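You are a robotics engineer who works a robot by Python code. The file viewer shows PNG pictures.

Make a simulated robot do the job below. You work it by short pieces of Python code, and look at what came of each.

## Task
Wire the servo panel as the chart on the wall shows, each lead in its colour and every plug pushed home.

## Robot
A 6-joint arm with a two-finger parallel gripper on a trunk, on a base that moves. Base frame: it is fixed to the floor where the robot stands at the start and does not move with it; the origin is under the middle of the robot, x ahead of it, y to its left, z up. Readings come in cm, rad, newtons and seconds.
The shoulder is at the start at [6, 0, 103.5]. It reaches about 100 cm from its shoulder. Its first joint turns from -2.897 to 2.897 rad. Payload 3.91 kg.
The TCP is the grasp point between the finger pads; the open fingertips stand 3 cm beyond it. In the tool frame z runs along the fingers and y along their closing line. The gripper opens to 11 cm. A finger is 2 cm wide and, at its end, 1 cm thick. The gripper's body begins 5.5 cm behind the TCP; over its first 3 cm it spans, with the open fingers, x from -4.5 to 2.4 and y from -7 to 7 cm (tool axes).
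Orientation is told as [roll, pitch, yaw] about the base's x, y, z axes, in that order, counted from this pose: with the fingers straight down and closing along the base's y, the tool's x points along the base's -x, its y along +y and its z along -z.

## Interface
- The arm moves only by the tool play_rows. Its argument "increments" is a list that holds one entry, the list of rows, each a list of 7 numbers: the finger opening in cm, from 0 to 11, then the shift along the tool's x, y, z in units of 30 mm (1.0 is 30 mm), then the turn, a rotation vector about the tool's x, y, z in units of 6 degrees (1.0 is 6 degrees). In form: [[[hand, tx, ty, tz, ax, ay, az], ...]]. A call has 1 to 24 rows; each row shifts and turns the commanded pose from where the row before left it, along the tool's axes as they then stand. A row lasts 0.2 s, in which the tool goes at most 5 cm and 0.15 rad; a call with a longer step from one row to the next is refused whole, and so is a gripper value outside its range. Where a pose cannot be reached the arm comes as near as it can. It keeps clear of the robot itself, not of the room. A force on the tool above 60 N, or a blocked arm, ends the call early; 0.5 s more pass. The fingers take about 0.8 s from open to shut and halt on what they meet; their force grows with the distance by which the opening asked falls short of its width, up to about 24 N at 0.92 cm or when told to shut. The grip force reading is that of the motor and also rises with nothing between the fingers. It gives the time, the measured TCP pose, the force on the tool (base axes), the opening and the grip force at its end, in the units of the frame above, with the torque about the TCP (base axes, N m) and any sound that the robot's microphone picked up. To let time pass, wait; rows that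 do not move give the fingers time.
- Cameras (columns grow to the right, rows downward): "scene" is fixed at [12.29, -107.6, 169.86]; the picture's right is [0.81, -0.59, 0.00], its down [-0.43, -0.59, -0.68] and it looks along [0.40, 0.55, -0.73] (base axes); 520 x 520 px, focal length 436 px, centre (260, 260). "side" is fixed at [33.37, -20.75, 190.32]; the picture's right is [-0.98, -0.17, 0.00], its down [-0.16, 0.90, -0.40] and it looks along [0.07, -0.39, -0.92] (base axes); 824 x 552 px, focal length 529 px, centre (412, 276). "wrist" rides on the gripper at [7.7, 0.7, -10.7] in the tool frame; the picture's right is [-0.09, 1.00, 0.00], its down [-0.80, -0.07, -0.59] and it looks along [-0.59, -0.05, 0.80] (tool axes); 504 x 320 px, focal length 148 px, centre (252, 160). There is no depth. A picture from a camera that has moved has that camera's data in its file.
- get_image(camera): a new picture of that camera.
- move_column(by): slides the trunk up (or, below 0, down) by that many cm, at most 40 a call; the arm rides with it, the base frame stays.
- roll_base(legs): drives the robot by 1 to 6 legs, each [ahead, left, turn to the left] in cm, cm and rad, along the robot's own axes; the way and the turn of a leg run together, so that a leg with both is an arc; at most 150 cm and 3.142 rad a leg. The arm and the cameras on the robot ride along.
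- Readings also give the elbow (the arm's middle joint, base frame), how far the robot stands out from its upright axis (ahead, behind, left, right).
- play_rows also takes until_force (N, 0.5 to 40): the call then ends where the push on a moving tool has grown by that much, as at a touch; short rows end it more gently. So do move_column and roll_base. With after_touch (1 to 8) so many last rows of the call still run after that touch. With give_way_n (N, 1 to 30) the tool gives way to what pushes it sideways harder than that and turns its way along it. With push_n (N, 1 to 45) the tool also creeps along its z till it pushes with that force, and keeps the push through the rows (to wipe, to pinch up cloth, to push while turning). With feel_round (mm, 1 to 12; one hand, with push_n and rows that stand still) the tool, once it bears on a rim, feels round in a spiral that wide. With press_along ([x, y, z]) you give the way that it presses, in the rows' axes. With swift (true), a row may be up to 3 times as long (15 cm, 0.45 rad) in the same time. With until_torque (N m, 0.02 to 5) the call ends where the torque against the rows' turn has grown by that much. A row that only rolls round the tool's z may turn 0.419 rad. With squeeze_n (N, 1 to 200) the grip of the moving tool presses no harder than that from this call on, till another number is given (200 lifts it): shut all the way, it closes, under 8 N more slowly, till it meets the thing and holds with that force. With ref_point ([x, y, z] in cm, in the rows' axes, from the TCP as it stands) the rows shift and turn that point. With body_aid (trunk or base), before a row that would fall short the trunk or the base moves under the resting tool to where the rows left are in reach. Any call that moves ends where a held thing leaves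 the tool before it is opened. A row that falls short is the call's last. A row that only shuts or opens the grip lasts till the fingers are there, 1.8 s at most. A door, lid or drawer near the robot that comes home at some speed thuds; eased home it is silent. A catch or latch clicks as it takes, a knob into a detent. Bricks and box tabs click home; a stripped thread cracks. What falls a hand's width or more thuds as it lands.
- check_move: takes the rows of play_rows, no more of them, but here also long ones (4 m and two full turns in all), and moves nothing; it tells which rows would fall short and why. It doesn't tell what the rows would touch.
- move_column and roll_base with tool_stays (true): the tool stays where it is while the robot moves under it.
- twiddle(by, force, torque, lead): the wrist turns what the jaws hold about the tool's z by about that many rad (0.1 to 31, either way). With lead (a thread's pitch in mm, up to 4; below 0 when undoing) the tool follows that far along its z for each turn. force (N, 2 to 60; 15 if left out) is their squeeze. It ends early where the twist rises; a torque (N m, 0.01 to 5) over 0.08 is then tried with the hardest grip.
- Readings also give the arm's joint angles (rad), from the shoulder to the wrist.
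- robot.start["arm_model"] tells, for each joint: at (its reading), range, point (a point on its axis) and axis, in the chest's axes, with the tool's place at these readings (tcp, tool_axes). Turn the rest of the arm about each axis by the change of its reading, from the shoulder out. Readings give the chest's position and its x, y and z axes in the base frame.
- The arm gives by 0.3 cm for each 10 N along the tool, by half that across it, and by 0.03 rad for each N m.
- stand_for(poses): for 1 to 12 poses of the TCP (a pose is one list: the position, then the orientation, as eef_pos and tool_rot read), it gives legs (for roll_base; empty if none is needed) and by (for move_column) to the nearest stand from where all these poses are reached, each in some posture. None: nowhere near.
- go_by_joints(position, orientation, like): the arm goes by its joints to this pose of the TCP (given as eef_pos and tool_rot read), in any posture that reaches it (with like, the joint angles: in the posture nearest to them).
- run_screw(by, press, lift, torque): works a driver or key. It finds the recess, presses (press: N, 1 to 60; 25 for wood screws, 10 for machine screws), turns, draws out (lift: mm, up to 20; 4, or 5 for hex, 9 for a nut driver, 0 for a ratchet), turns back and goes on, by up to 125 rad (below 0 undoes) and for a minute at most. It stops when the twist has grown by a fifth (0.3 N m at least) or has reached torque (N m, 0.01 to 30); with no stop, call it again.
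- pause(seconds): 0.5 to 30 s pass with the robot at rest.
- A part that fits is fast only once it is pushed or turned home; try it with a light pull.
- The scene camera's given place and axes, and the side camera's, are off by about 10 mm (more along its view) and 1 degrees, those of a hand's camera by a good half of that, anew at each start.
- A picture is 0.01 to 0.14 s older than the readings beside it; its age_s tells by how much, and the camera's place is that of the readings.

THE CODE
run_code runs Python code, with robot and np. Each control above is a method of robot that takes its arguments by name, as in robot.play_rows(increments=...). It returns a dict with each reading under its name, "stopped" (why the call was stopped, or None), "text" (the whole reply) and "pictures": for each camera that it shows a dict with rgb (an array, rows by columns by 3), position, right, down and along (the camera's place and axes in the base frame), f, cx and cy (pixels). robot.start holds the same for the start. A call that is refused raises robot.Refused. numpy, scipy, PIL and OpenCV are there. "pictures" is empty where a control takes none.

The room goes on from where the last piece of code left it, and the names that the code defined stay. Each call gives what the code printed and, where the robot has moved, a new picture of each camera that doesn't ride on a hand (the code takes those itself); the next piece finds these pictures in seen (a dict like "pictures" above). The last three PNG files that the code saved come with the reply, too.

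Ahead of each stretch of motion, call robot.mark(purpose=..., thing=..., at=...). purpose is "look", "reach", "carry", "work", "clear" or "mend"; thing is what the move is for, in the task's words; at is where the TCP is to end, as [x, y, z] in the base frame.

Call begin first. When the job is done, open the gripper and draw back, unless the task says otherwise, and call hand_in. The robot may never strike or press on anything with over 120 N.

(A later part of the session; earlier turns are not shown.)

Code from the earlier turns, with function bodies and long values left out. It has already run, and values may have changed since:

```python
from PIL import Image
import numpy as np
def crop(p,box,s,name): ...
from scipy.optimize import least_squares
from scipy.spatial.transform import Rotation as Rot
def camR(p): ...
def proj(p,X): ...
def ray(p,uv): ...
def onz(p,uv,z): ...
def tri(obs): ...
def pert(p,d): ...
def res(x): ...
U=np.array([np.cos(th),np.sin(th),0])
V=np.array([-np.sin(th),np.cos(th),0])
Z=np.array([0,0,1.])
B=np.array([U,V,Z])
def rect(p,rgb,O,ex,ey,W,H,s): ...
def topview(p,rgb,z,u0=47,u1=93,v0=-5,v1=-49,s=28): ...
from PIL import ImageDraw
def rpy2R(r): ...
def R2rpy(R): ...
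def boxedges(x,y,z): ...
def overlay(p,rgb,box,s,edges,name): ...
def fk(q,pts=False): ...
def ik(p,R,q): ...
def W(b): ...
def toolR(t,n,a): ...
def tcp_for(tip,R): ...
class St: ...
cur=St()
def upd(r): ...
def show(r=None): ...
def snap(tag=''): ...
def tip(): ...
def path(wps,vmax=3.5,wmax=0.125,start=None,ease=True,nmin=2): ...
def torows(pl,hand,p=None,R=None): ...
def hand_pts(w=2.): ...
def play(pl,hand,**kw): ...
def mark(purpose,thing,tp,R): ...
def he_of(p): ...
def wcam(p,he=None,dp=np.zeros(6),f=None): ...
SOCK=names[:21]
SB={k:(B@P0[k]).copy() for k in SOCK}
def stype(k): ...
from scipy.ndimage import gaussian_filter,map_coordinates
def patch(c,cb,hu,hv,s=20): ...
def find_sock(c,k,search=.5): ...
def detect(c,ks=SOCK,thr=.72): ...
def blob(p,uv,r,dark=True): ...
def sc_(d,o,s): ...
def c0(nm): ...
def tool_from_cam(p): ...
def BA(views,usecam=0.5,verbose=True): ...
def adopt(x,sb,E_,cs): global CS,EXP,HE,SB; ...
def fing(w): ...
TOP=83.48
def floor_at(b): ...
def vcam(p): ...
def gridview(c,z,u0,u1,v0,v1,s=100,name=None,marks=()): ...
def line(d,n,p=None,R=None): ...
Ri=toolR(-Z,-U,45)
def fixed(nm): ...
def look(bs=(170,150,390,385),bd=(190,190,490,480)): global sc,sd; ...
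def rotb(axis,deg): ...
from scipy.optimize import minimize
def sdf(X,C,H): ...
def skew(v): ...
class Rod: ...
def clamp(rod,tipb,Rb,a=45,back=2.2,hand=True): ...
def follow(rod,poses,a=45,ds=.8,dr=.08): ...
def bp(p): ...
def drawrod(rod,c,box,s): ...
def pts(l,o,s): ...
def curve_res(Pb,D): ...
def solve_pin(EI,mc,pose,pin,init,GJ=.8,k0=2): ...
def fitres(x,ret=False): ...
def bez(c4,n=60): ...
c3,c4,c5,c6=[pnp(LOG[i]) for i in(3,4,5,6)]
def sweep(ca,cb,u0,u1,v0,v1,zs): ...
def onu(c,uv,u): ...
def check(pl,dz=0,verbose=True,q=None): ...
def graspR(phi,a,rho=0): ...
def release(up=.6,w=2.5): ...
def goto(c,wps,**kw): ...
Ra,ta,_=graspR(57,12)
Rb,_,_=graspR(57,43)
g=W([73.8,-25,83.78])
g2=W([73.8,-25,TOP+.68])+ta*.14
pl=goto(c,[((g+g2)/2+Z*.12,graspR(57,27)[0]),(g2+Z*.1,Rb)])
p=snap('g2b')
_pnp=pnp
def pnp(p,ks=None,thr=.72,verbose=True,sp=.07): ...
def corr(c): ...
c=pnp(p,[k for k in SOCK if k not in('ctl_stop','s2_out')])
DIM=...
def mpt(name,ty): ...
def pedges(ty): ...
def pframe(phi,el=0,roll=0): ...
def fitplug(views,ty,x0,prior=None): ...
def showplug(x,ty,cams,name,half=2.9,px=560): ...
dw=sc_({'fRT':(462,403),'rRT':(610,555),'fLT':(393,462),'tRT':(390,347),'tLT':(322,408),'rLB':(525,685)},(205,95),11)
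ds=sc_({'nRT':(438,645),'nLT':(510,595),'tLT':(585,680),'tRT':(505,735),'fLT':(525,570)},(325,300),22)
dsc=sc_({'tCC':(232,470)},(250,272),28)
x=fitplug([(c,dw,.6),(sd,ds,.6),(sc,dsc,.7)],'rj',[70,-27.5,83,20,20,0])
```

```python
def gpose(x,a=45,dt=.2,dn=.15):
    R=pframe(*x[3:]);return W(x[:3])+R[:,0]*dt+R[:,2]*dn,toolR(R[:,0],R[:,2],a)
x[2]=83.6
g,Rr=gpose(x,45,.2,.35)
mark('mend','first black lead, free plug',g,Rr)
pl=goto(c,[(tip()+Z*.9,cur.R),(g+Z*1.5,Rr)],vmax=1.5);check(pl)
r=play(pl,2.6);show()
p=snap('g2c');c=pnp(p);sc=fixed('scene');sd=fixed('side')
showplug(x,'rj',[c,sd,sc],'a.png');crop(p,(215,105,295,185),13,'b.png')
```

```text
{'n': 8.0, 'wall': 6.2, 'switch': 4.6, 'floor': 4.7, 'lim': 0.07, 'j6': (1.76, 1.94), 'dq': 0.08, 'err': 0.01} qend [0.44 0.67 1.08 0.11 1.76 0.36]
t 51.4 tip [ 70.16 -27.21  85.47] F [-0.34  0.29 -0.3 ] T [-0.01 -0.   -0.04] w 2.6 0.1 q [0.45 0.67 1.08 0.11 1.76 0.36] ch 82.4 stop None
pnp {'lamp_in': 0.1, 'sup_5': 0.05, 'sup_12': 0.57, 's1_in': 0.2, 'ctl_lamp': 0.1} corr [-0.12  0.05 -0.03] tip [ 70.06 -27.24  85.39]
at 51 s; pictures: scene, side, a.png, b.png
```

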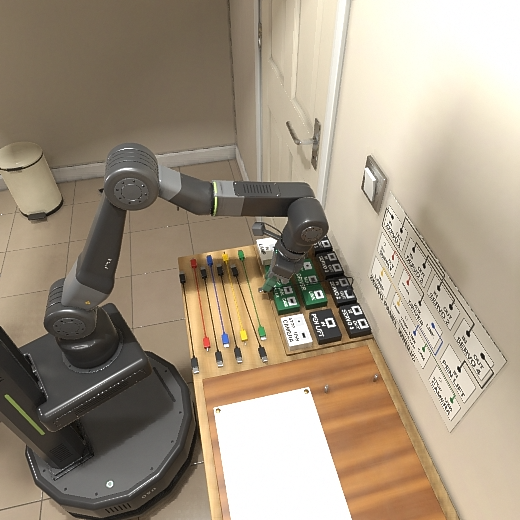

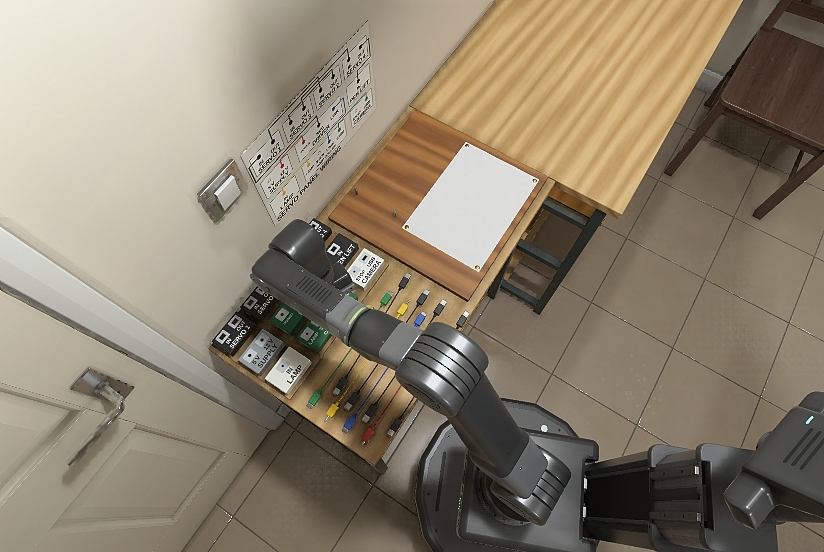

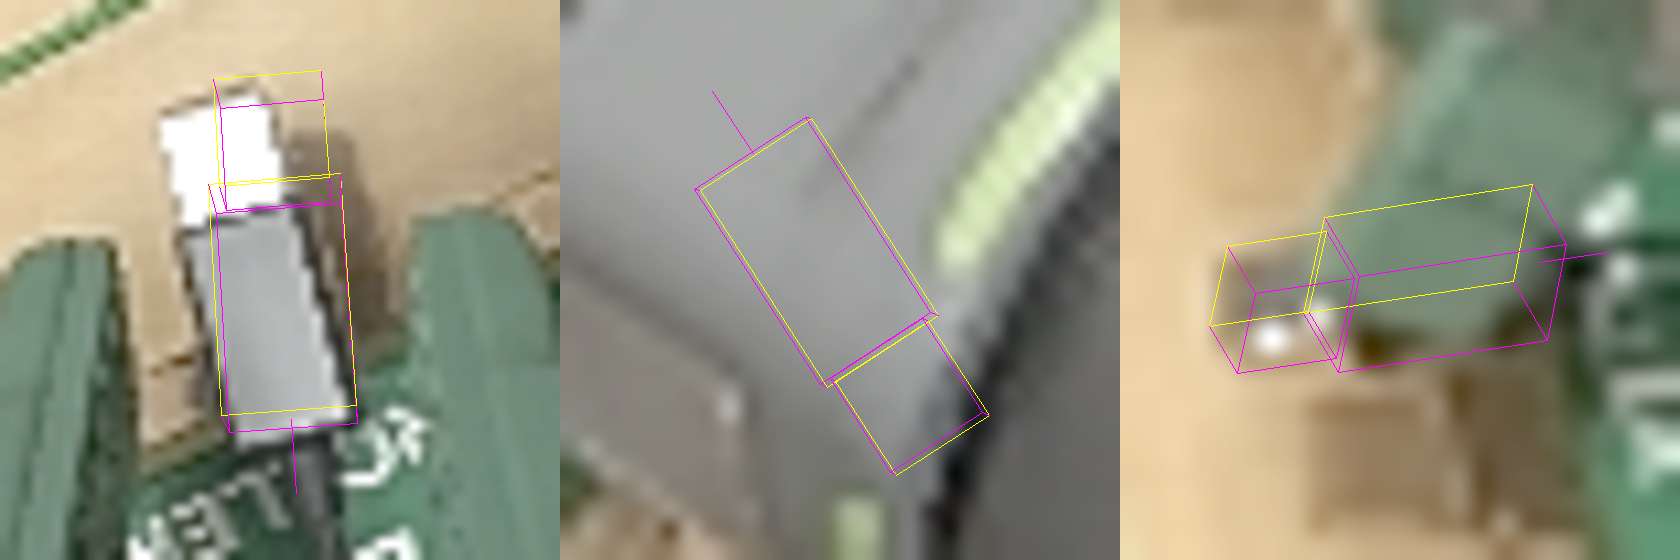

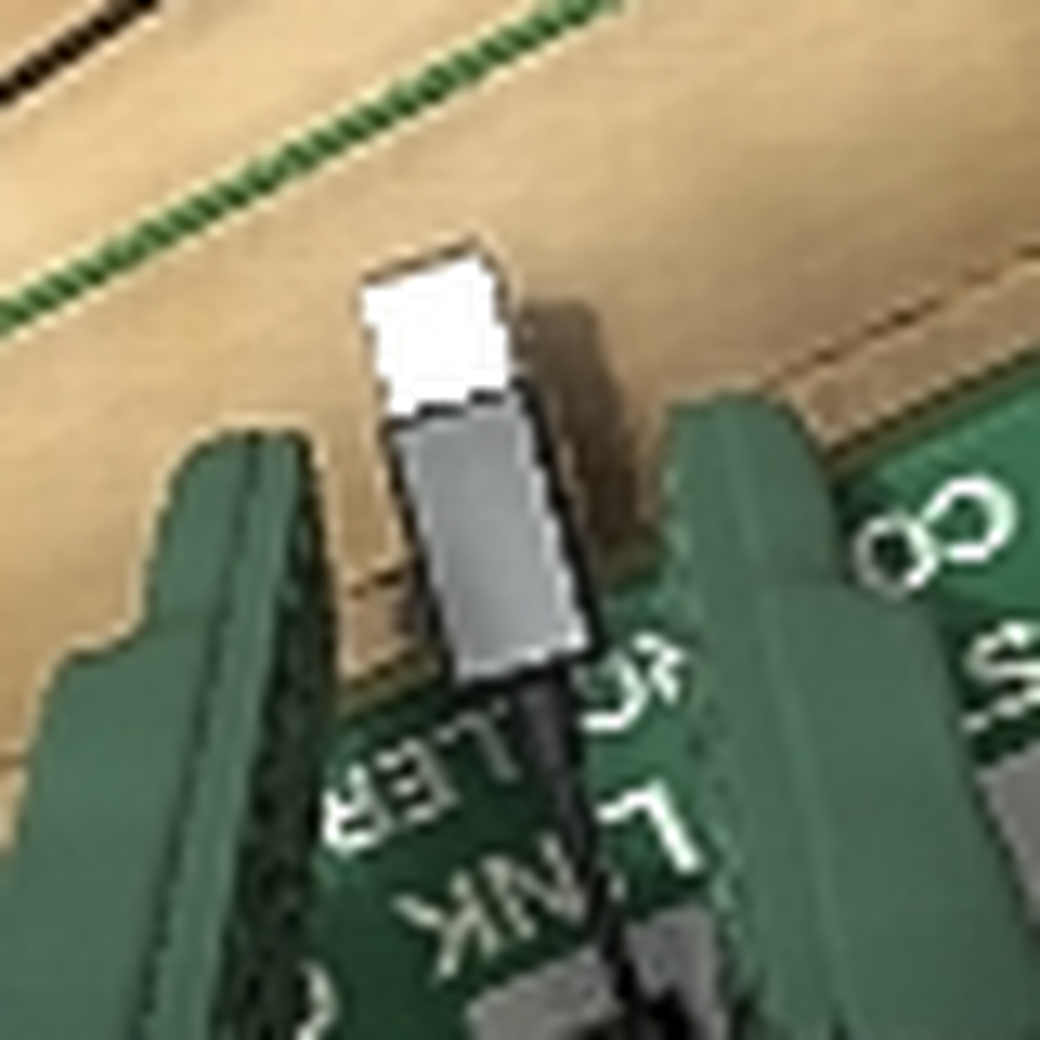

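```python
c=pnp(p,['lamp_in','sup_5','s1_in','ctl_lamp','ctl_stop','cam_usb','cam_stop','drv_pow'],thr=.7)
dw=sc_({'fLT':(383,425),'fRT':(523,383),'rRT':(600,652),'rLT':(452,692),'tLT':(362,282),'tRT':(483,245)},(215,105),13)
x=fitplug([(c,dw,.5)],'rj',[70.5,-27.5,83.7,11,15,0],prior=[2,2,.25,30,15,6])
showplug(x,'rj',[c,sc],'a.png',px=700);crop(sc,(250,272,285,305),28,'c.png')
```

```text
pnp {'lamp_in': 0.08, 'sup_5': 0.03, 's1_in': 0.13, 'ctl_lamp': 0.14} corr [-0.12  0.04 -0.03] tip [ 70.06 -27.25  85.4 ]
plug [ 70.4  -27.47  83.49  11.27  11.6   -4.71] sd [0.03 0.05 0.2  0.89 5.24 4.96] rms 0.58
at 51 s; pictures: a.png, c.png
```

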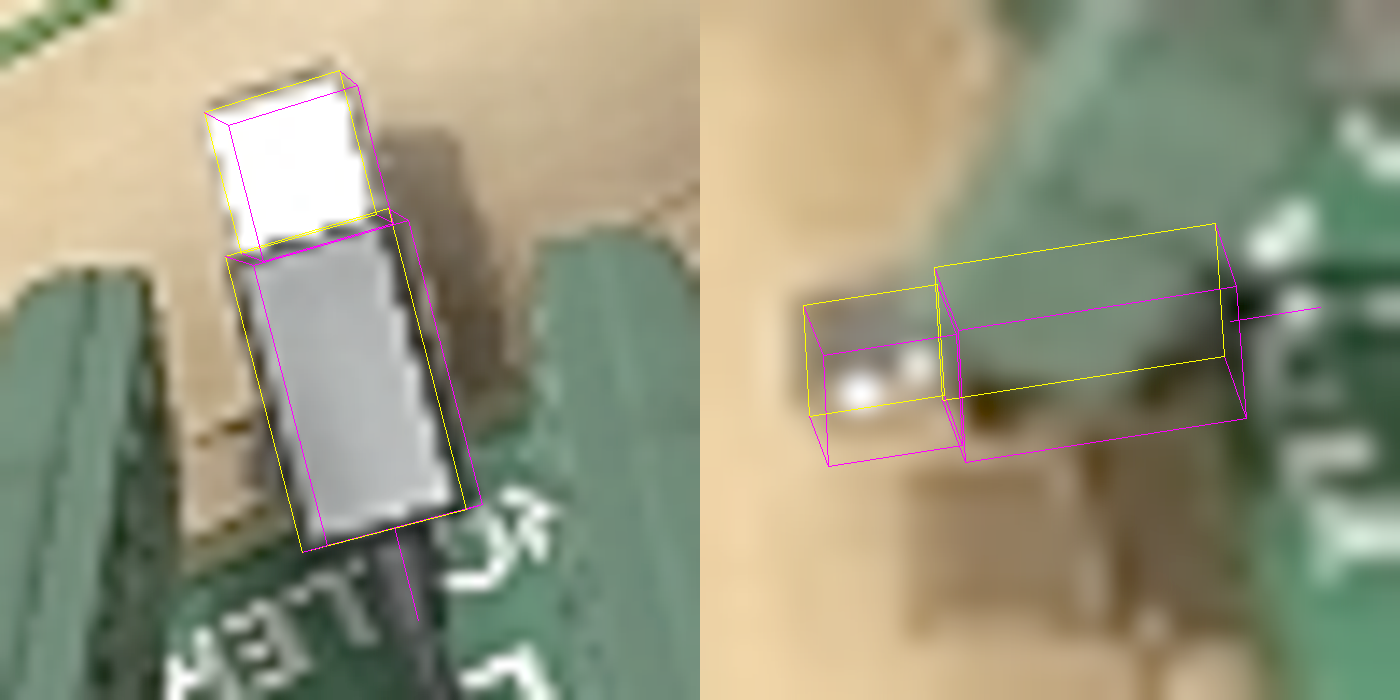

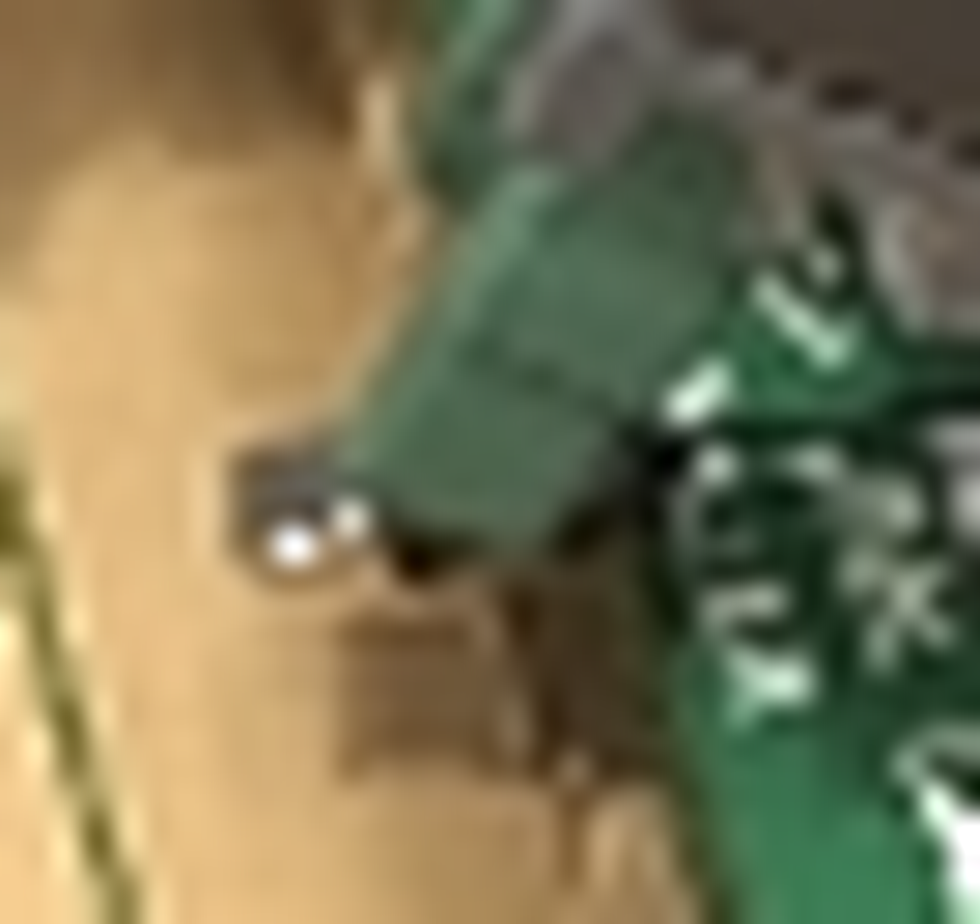

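```python
dsc=sc_({'tRT':(232,455),'tLB':(250,575),'fLB':(410,578)},(250,272),28)
x=fitplug([(c,dw,.5),(sc,dsc,.5)],'rj',[70.5,-27.5,83.82,11,11,0],prior=[2,2,.08,30,8,3])
g,Rr=gpose(x,40,.17,.2);print(B@g)
mark('reach','first black lead, free plug',g,Rr)
pl=goto(c,[(g+Z*.9,Rr),(g,Rr)],vmax=1.);check(pl)
r=play(pl,2.2,until_force=6);show()
p=snap('g2d');c=pnp(p,['lamp_in','sup_5','s1_in','ctl_lamp','ctl_stop','cam_usb','cam_stop','drv_pow'],thr=.7)
showplug(x,'rj',[c],'a.png',px=700)
```

```text
plug [ 70.38 -27.45  83.81  11.17  12.93  -2.17] sd [0.02 0.03 0.07 0.79 2.47 2.78] rms 0.81
[ 70.18 -27.42  83.97]
{'n': 5.0, 'wall': 7.1, 'switch': 6.1, 'floor': 6.0, 'lim': 0.15, 'j6': (1.78, 1.85), 'dq': 0.09, 'err': 0.01} qend [0.45 0.74 1.03 0.1  1.84 0.14]
t 52.8 tip [ 70.27 -27.33  84.07] F [-0.28 -0.12 -0.8 ] T [0.01 0.03 0.01] w 2.17 0.0 q [0.45 0.74 1.03 0.1  1.83 0.14] ch 82.4 stop None
pnp {'lamp_in': 0.1, 'sup_5': 0.02} corr [-0.08 -0.03 -0.04] tip [ 70.18 -27.41  83.97]
at 53 s; pictures: scene, side, a.png
```

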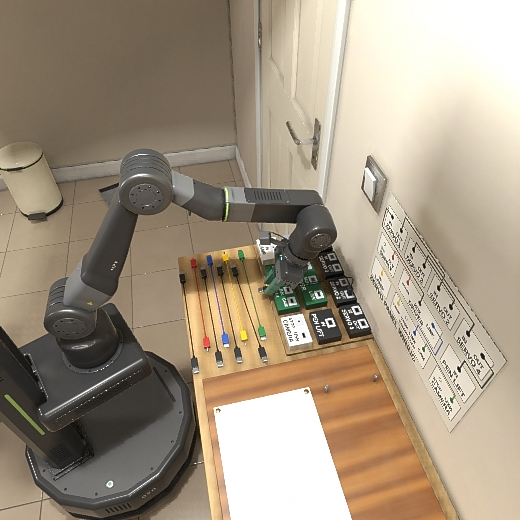

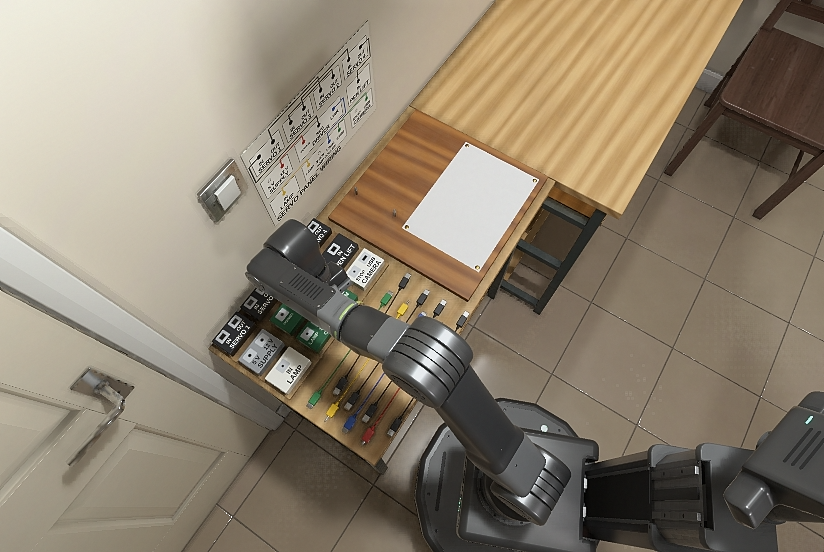

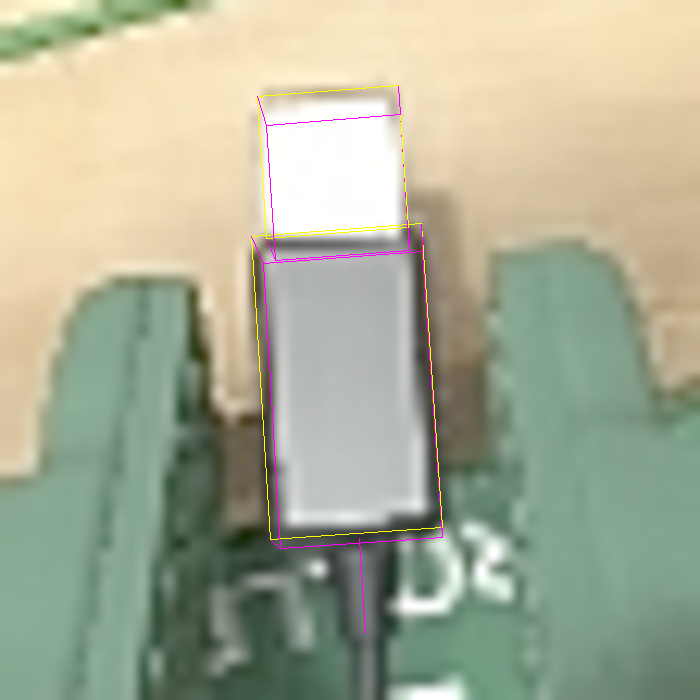

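```python
def shut():
    r=upd(robot.play_rows(increments=[[[0,0,0,0,0,0,0]]]));show();return r
shut();pg=snap('g2e')
def inhand(x,c):   # plug centre (from the finger tip centre) and axes in the tool frame
    return c['R'].T@(W(x[:3])-(c['tcp']+3*c['R'][:,2])),c['R'].T@pframe(*x[3:])
ih=inhand(x,c);print(ih[0],np.degrees(np.arctan2(ih[1][2,0],ih[1][0,0])))
def ins_pose(k,ih,ty,h):
    a=np.degrees(np.arctan2(ih[1][2,0],ih[1][0,0]));R=toolR(-Z,-U,a);bl,_,_,nl,_,_=DIM[ty]
    nose=ih[0]+ih[1][:,0]*(bl/2+nl);nose[1]=0.04
    return W(SB[k]+[0,0,h])-R@nose,R
g,Ri2=ins_pose('s3_in',ih,'rj',1.2)
mark('carry','first black lead to SERVO 3 IN',g,Ri2)
mid=Rot.from_matrix([cur.R,Ri2]).mean().as_matrix()
pl=path([(tip()+W([.8,0,2.2]),cur.R),(W([79,-23.5,90.5]),mid),(g+W([-1.5,0,1.8]),Ri2),(g,Ri2)],vmax=2.6);check(pl)
r=play(pl,0);show()
p=snap('pre-ins2');look((240,200,380,365),(200,200,400,410));crop(p,(180,60,340,190),7,'c.png')
c=pnp(p,['s1_in','s1_out','s3_in','s3_out','s2_in','drv_pow','sup_12'],thr=.6)
```

```text
t 53.6 tip [ 70.3  -27.5   84.04] F [-0.57 -0.46 -0.5 ] T [-0.01  0.02 -0.01] w 1.39 24.0 q [0.45 0.74 1.03 0.11 1.83 0.14] ch 82.4 stop None
[-0.26 -0.02  0.04] 40.08252619118657
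{'n': 15.0, 'wall': 6.3, 'switch': 5.2, 'floor': 5.2, 'lim': 0.13, 'j6': (0.23, 1.88), 'dq': 0.2, 'err': 0.0} qend [ 0.27  0.58  1.49 -0.48  0.23  0.56]
t 57.2 tip [ 89.59 -20.12  86.89] F [-0.38 -0.38  0.5 ] T [0.03 0.   0.02] w 1.39 23.3 q [ 0.27  0.58  1.51 -0.54  0.21  0.61] ch 82.4 stop None
pnp {'s1_in': 0.21, 's1_out': 1.51, 's3_in': 0.46, 's3_out': 0.09, 's2_in': 0.17, 'drv_pow': 0.27, 'sup_12': 0.06} corr [0.06 0.04 0.11] tip [ 89.74 -20.09  86.99]
at 57 s; pictures: scene, side, a.png, b.png, c.png
```

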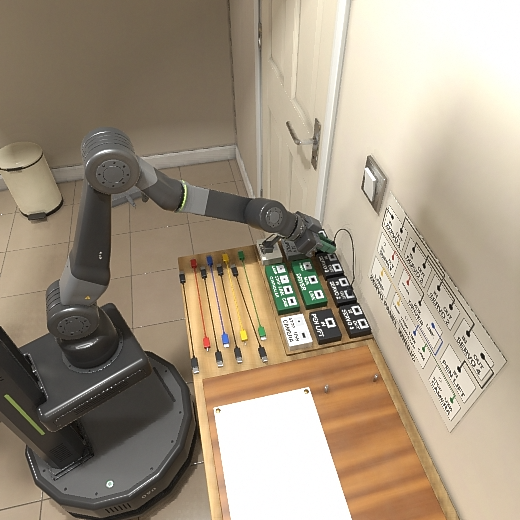

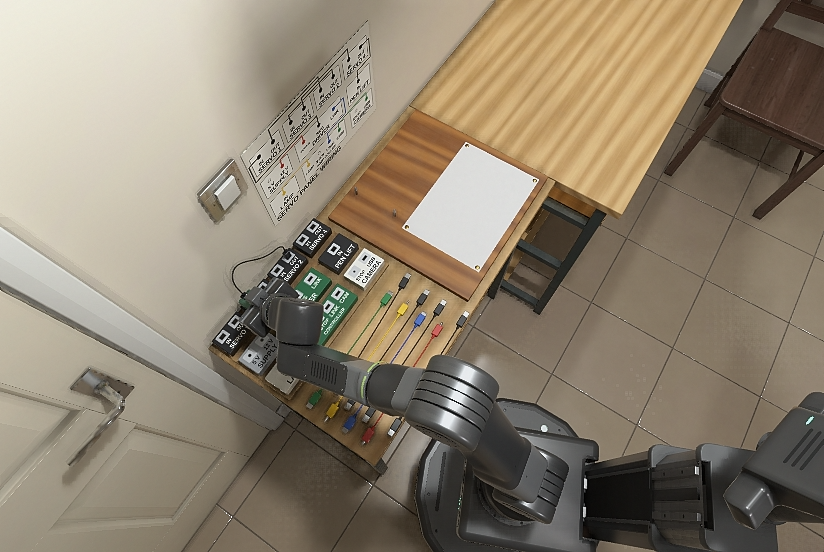

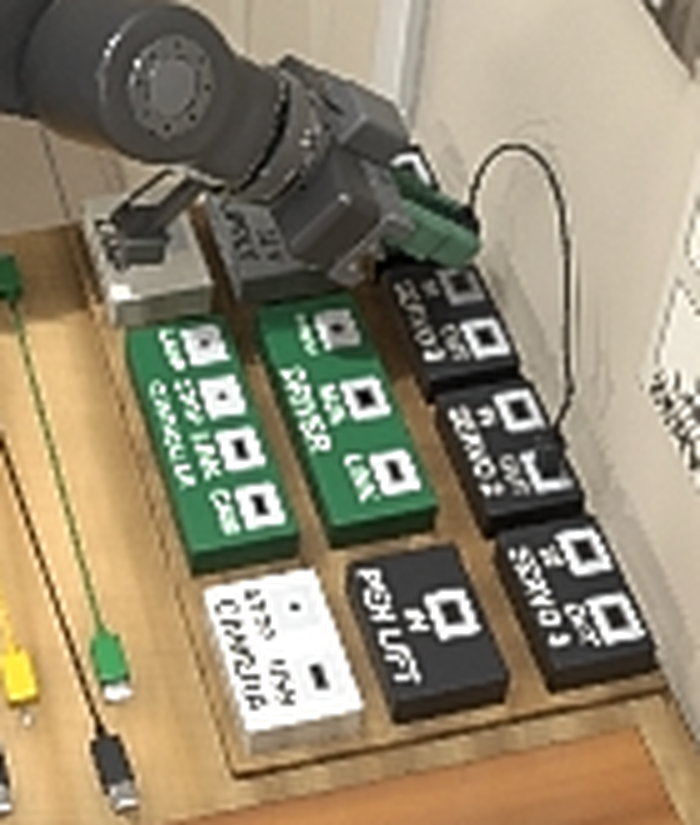

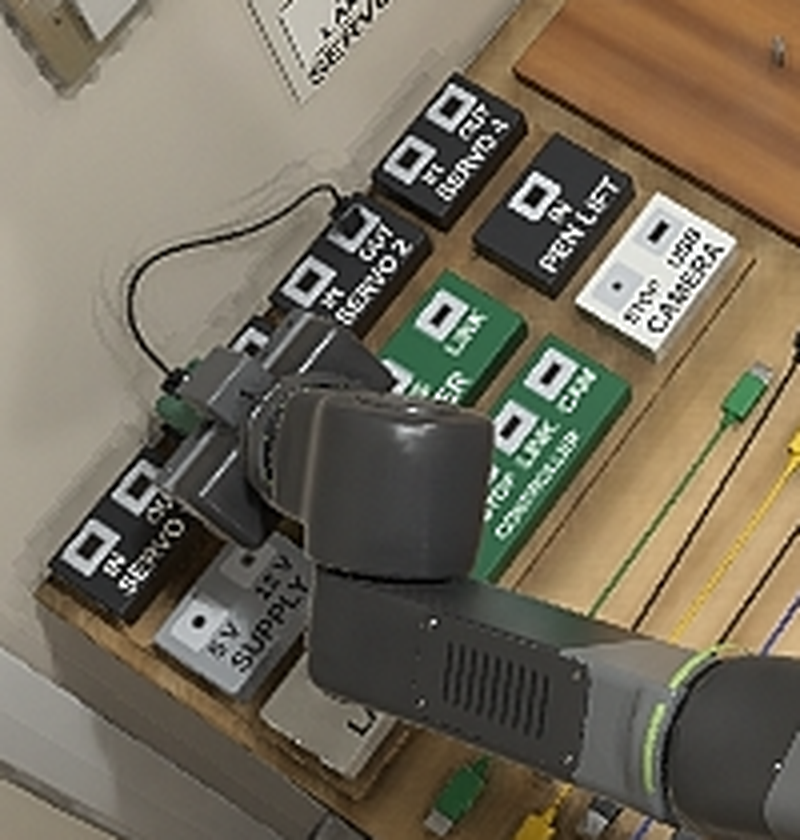

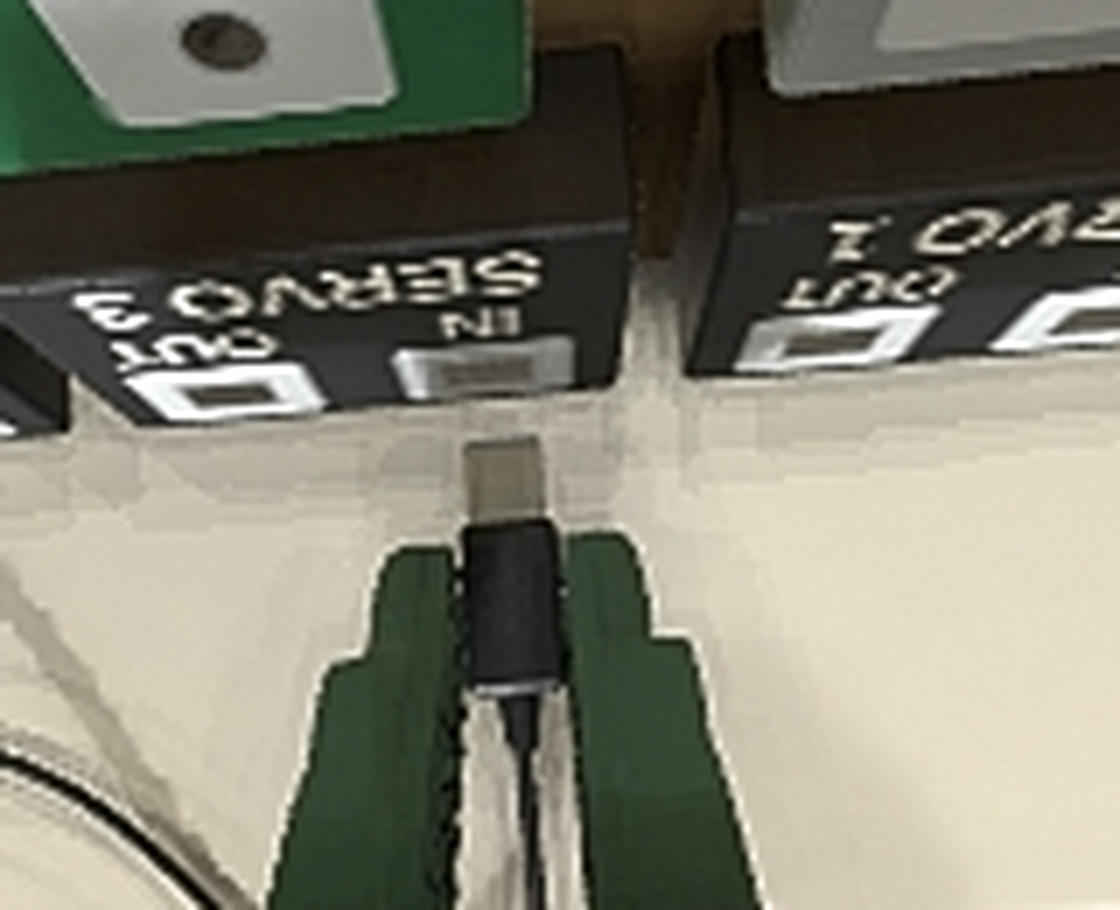

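```python
def x_of(ih,c):
    R=c['R']@ih[1];P=c['tcp']+3*c['R'][:,2]+c['R']@ih[0];return P,R
def showPR(P,R,ty,cams,name,half=3.2,px=600,extra=()):
    ims=[]
    for c in cams:
        uv=proj(c,P+R[:,0]*.9)[0];h=int(np.ceil(half*c['f']/((P-c['position'])@c['along'])));o=np.round(uv).astype(int)-h;s=px/(2*h)
        im=Image.fromarray(c['rgb']).crop((o[0],o[1],o[0]+2*h,o[1]+2*h)).resize((px,px),Image.BICUBIC).point(lambda v:int(255*(v/255)**.6));d=ImageDraw.Draw(im)
        for a,b in pedges(ty):
            if c['f']>200 or min(a[2],b[2])>=0: d.line([tuple(q) for q in (proj(c,P+np.array([a,b])@R.T)-o)*s],fill='yellow' if min(a[2],b[2])>0 else 'magenta')
        for a,b in extra: d.line([tuple(q) for q in (proj(c,np.array([a,b]))-o)*s],fill='cyan')
        ims.append(np.array(im))
    Image.fromarray(np.hstack(ims)).save(name)
def sock_edges(k):
    q=[W(SB[k]+[a,b,0]) for a,b in((-1,-1.3),(1,-1.3),(1,1.3),(-1,1.3))];return [(q[i],q[i-1]) for i in range(4)]
P_,R_=x_of(ih,c);showPR(P_,R_,'rj',[c,sc],'a.png',px=700,extra=sock_edges('s3_in'))
print('nose',B@(P_+R_[:,0]*2.45),SB['s3_in'],B@R_[:,0])
```

```text
nose [ 89.96 -20.1   84.71] [ 89.99 -20.23  83.48] [ 0.01  0.   -1.  ]
at 57 s; pictures: a.png
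```

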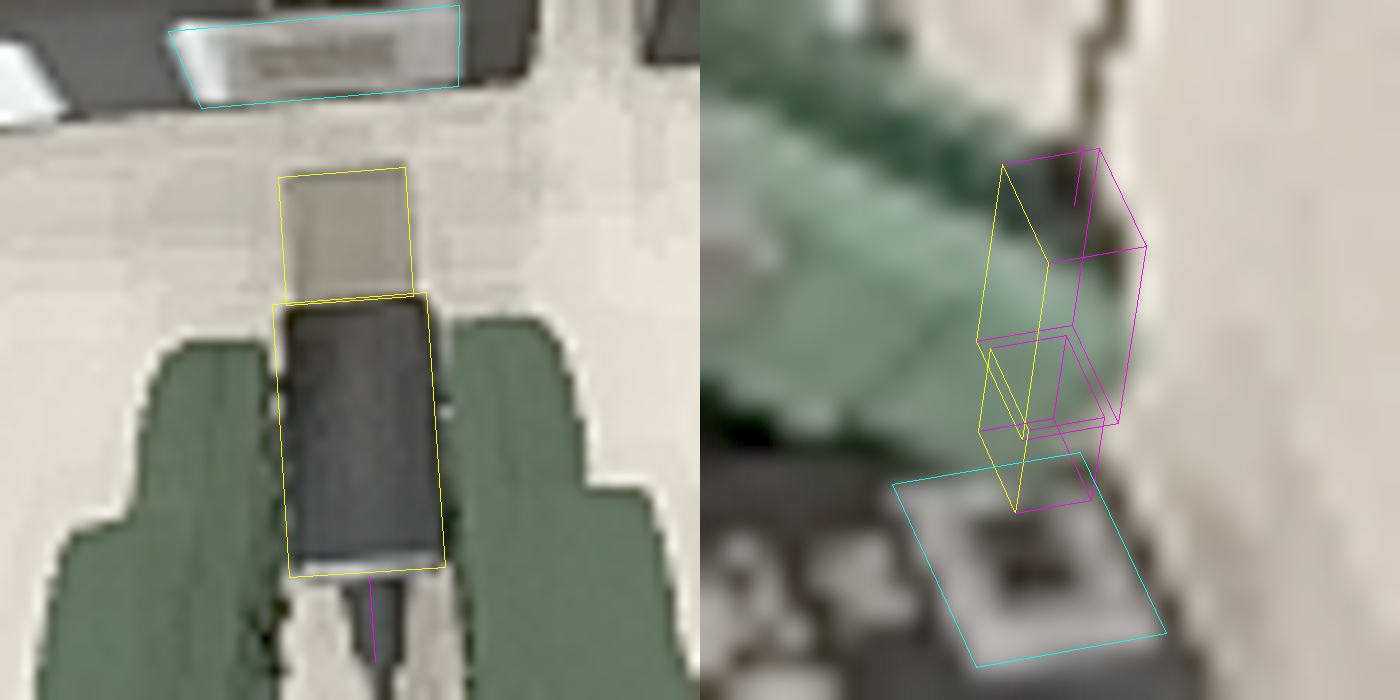

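```python
def insert(k,ih,ty,c,dy=0.05,du=0.,thing='',fmax=14,name='c.png'):
    global p
    bl,_,_,nl,_,_=DIM[ty];P_,R_=x_of(ih,c);nose=B@(P_+R_[:,0]*(bl/2+nl)+c['R'][:,1]*(dy-ih[0][1]));d=SB[k]-nose;d[0]+=du
    a=np.degrees(np.arctan2(ih[1][2,0],ih[1][0,0]));Rt=toolR(-Z,-U,a);z0=(B@tip())[2];h=-d[2]
    print('offset',d);assert abs(d[0])<.9 and abs(d[1])<.9 and .3<h<2.5
    mark('work',thing,tip()+W(d)-Z*nl,Rt)
    t1=tip()+W([d[0],d[1],-max(h-.5,.1)]);pl=path([(t1,Rt)],vmax=.5,ease=False);rest=min(h-.1,.5)+.45+min(nl*.45,.6)
    pl+=line(-Z*rest,int(np.ceil(rest/.17)),pl[-1][0],Rt)
    r=play(pl,0,until_force=5);show();dep=z0-(B@tip())[2]-h;heard=r.get('heard');print('depth',round(dep,2),'heard',heard)
    if dep>.22:
        rest=nl-dep+.6-.04*max(r['ft_force'][2],0);r=play(line(-Z*rest,int(np.ceil(rest/.16))),0,until_force=fmax);show();dep=z0-(B@tip())[2]-h;print('depth',round(dep,2),'heard',r.get('heard'),[l for l in r['text'].split('\n') if 'heard' in l])
    p=snap('ins '+k);crop(p,(205,90,300,180),8,name);return r
r=insert('s3_in',ih,'rj',c,thing='first black lead, plug into SERVO 3 IN')
```

```text
offset [ 0.03 -0.2  -1.24]
t 59.7 tip [ 89.81 -20.28  85.3 ] F [ 2.13  2.65 -3.5 ] T [0.1  0.01 0.05] w 1.39 23.7 q [ 0.28  0.6   1.53 -0.61  0.17  0.68] ch 82.4 stop stopped in row 10: the force on the tool changed by as much as was asked; the commanded pose now lies on the row's line, as far along as the tool got
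depth 0.36 heard None
t 62.0 tip [ 89.78 -20.21  84.54] F [1.29 1.31 8.9 ] T [ 0.1  -0.21  0.03] w 1.39 23.8 q [ 0.3   0.62  1.57 -0.84  0.1   0.9 ] ch 82.4 stop None
depth 1.12 heard snap ['heard: snap']
at 62 s; pictures: scene, side, c.png
```

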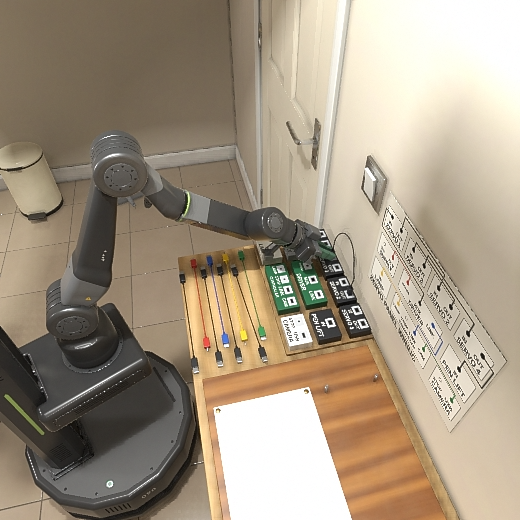

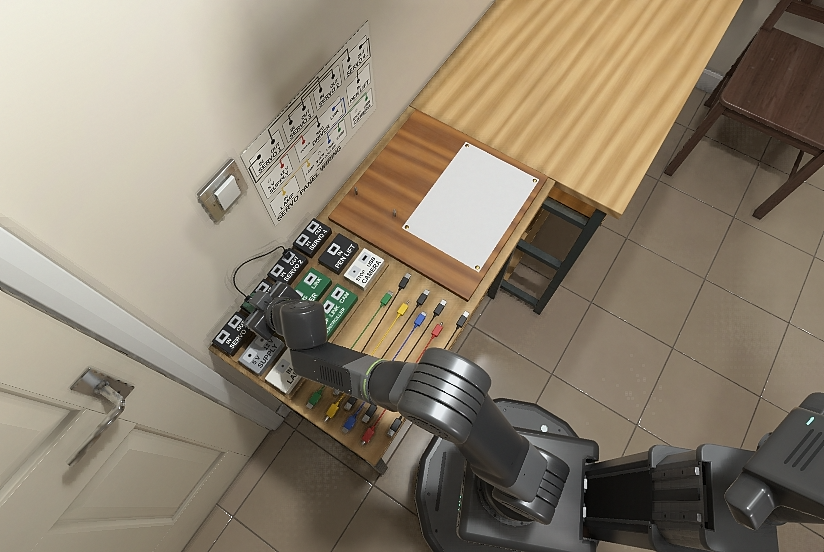

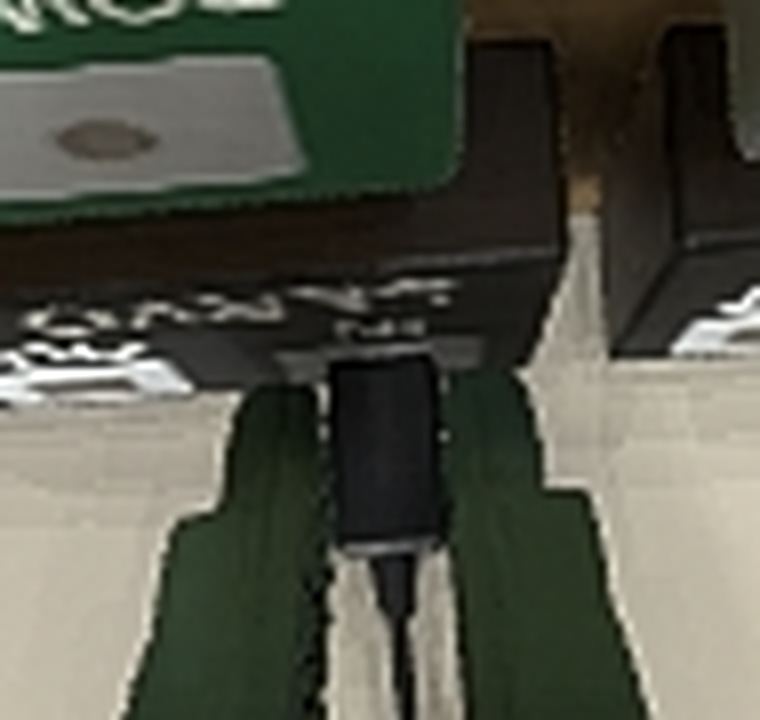

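```python
TABLE=80.13
def leave(wps,w=2.3,w2=None,thing='',nxt='',back=3.5,vmax=3.2,up=None):
    up=max(cur.r['ft_force'][2],0)*.045 if up is None else up
    pl=[(cur.p+Z*up,cur.R)]*3;hs=[0,w,w];t0=pl[-1][0]+3*cur.R[:,2];t1=t0-back*cur.R[:,2]+Z*.8
    pl2=path([(t1,cur.R)]+wps,start=(t0,cur.R),vmax=vmax);i=check(pl+pl2)
    assert i['lim']>.03 and i['wall']>.7 and i['floor']>.3 and i['switch']>.7 and i['err']<.1
    h2=[w]*4+[w2 or w]*(len(pl2)-4)
    mark('clear',thing,t1,cur.R);r=play(pl+pl2[:3],hs+h2[:3])
    if r['stopped']: show();return r
    mark('reach',nxt,*wps[-1]);r=play(pl2[3:],h2[3:]);show();return r
def locate(c,x,ty,col=None,free=(0,1,3)):
    # fit the body's top outline: colour inside against outside along its four edges
    bl,bw,bt,nl,nw,nt=DIM[ty];img=gaussian_filter(c['rgb'].astype(float),(.5,.5,0))
    if col is None: f=-img.mean(2)
    else: f=img@np.array(col,float)
    ts=np.linspace(-.42,.42,14)*bl;ws=np.linspace(-.36,.36,9)*bw;e=.11
    E=np.r_[[(t,s*bw/2,0,s) for t in ts for s in(1,-1)],[(bl/2,w,1,0) for w in ws]*2,[(-bl/2,w,-1,0) for w in ws if abs(w)>.3]*2]
    def score(y):
        R=pframe(*y[3:]);P=W(y[:3]);v=[]
        for s in(-1,1):
            X=P+np.c_[E[:,0]+s*e*E[:,2],E[:,1]+s*e*E[:,3],np.full(len(E),bt/2-.08)]@R.T;uv=proj(c,X)-.5;v.append(map_coordinates(f,[uv[:,1],uv[:,0]],order=1,mode='nearest'))
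        return np.mean(np.clip(v[0]-v[1],-30,90))
    x=np.array(x,float);best=max(((score(x+[a,b,0,ph,0,0]),a,b,ph) for a in np.arange(-.6,.61,.12) for b in np.arange(-.6,.61,.12) for ph in(-8,-4,0,4,8)))
    y0=np.array(best[1:]);o=minimize(lambda y:-score(x+[y[0],y[1],0,y[2],0,0]),y0,method='Nelder-Mead',options=dict(initial_simplex=np.r_[[y0],y0+np.diag([.06,.06,2])],xatol=.005,fatol=.01))
    y=x+[o.x[0],o.x[1],0,o.x[2],0,0];print('located',y,round(-o.fun,1));return y
x=locate(c3,[65.3,-43.15,TABLE+.5,-93.6,0,0],'rj')
g,Rr=gpose(x,45,.17,.12)
hov=g+Z*1.7-pframe(*x[3:])[:,0]*.4
r=leave([(W([76,-30,92]),Rot.from_matrix([cur.R,Rr]).mean().as_matrix()),(hov+W([.5,2.5,3.5]),Rr),(hov,Rr)],w=2.4,w2=2.1,thing='first black lead, seated plug',nxt='second black lead, right plug')
p=snap('k4b');c=pnp(p,['cam_usb','cam_stop','pen_in','s4_in','s4_out']);x=locate(c,x,'rj');showplug(x,'rj',[c],'a.png',half=4,px=700)
```

```text
located [ 65.25 -43.22  80.63 -93.49   0.     0.  ] 51.9
{'n': 25.0, 'wall': 6.4, 'switch': 12.5, 'floor': 3.0, 'lim': 0.8, 'j6': (0.13, 1.2), 'dq': 0.34, 'err': 0.01} qend [ 0.44  0.49  1.81 -0.97  1.03 -1.06]
t 68.5 tip [ 65.46 -43.19  82.49] F [-0.01 -0.98  0.  ] T [-0.02  0.01  0.  ] w 2.13 0.0 q [ 0.44  0.49  1.8  -0.97  1.03 -1.05] ch 82.4 stop None
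pnp {'cam_usb': 0.02, 'cam_stop': 0.09, 'pen_in': 0.01, 's4_out': 0.03} corr [-0.04  0.03 -0.01] tip [ 65.37 -43.08  82.34]
located [ 65.2  -43.23  80.63 -93.6    0.     0.  ] 56.7
at 68 s; pictures: scene, side, a.png
```

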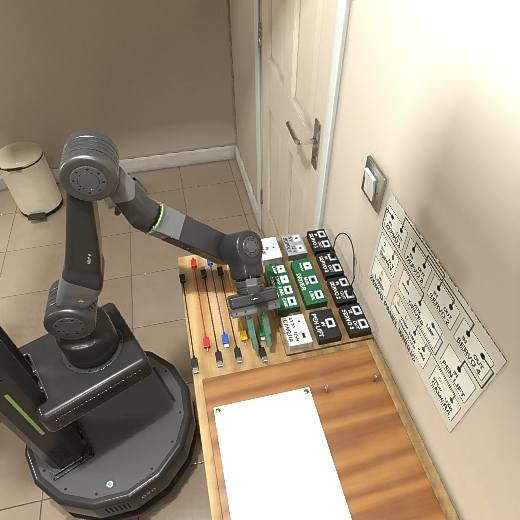

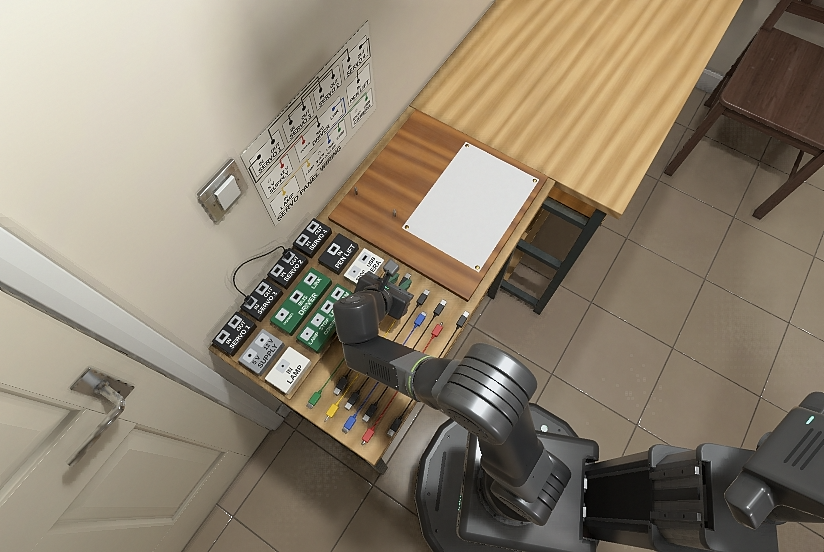

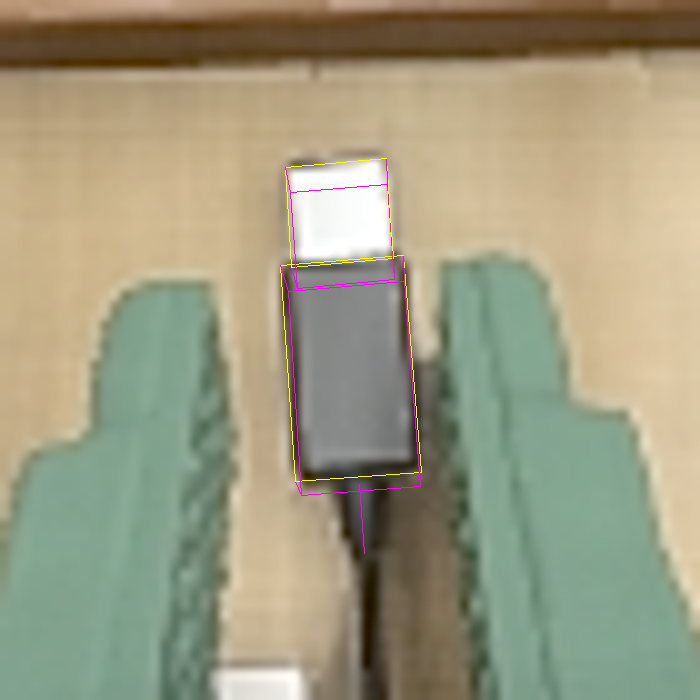

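```python
def grasp(x,ty,c,a=45,dt=.17,dn=.12,w=2.1,thing='',ks=None):
    global p
    g,Rr=gpose(x,a,dt,dn);mark('reach',thing,g,Rr)
    pl=goto(c,[(g+(tip()+corr(c)-g)@Z*.45*Z,Rr),(g,Rr)],vmax=.9,ease=False);check(pl)
    r=play(pl,w,until_force=7)
    if r['stopped']: show();print('STOPPED');return None,None
    shut();p=snap('grip');c2=pnp(p,ks);ih=inhand(x,c2)
    # the plug is now centred and square between the pads; refit its place along its axis from the picture
    a_=np.radians(a);Rp=np.array([[np.cos(a_),0,np.sin(a_)],[0,0,0],[np.sin(a_),0,-np.cos(a_)]]).T;Rp[:,1]=np.cross(Rp[:,2],Rp[:,0])
    pos=ih[0].copy();pos[1]=.05;print('in hand t,n',pos@Rp[:,0],pos@Rp[:,2])
    return (pos,Rp),c2
ih,c=grasp(x,'rj',c,thing='second black lead, right plug',ks=['cam_usb','cam_stop','pen_in','s4_in','s4_out'])
if ih is not None and 1.25<cur.r['gripper_width']<1.55:
    showPR(*x_of(ih,c),'rj',[c],'t1.png')
    mark('carry','second black lead to SERVO 4 IN',*ins_pose('s4_in',ih,'rj',1.2))
    pl=path([(tip()+W([-.2,.8,3]),cur.R),(W([64.8,-33.5,96]),Ri),(W([65.5,-33.5,102.3]),Ri),(W([67.5,-34.5,102.6]),Ri)],vmax=3.);check(pl)
    r=play(pl,0);show()
    p=snap('hang');c=pnp(p);sc=fixed('scene');sd=fixed('side');crop(sc,(220,200,340,330),7,'a.png');crop(p,(200,0,360,190),6,'b.png');Image.open('t1.png').save('c.png')
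```

```text
{'n': 2.0, 'wall': 20.5, 'switch': 22.5, 'floor': 1.7, 'lim': 0.83, 'j6': (0.99, 1.01), 'dq': 0.02, 'err': 0.0} qend [ 0.45  0.52  1.82 -1.    0.99 -1.02]
t 71.0 tip [ 65.26 -43.46  80.8 ] F [-0.72 -0.09  0.7 ] T [ 0.02 -0.02  0.  ] w 1.4 24.4 q [ 0.45  0.52  1.83 -1.    0.99 -1.02] ch 82.4 stop None
pnp {'cam_usb': 0.08, 'pen_in': 0.09} corr [-0.01  0.05  0.02] tip [ 65.3 -43.4  80.8]
in hand t,n -0.18036151897109107 -0.16646553874896108
{'n': 23.0, 'wall': 20.6, 'switch': 21.4, 'floor': 3.1, 'lim': 0.84, 'j6': (0.65, 1.1), 'dq': 0.1, 'err': 0.0} qend [ 0.63  0.01  1.55  0.21  0.81 -0.31]
t 76.7 tip [ 67.57 -34.4  102.56] F [-0.42  0.47  0.5 ] T [-0.01 -0.   -0.02] w 1.4 23.9 q [ 0.62  0.01  1.56  0.22  0.81 -0.31] ch 82.4 stop None
pnp {'lamp_in': 0.05, 'sup_5': 0.02, 'sup_12': 0.03, 's1_in': 0.19, 's1_out': 0.11, 's3_out': 0.14, 's2_in': 0.08, 's4_in': 0.14, 's4_out': 0.02, 'drv_pow': 0.12, 'drv_link': 0.04, 'ctl_lamp': 0.1, 'ctl_stop': 0.02, 'ctl_link': 0.09, 'ctl_cam': 0.05, 'pen_in': 0.08, 'cam_stop': 0.06, 'cam_usb': 0.05} corr [-0.    0.12  0.03] tip [ 67.54 -34.24 102.59]
at 77 s; pictures: scene, side, a.png, b.png, c.png
```

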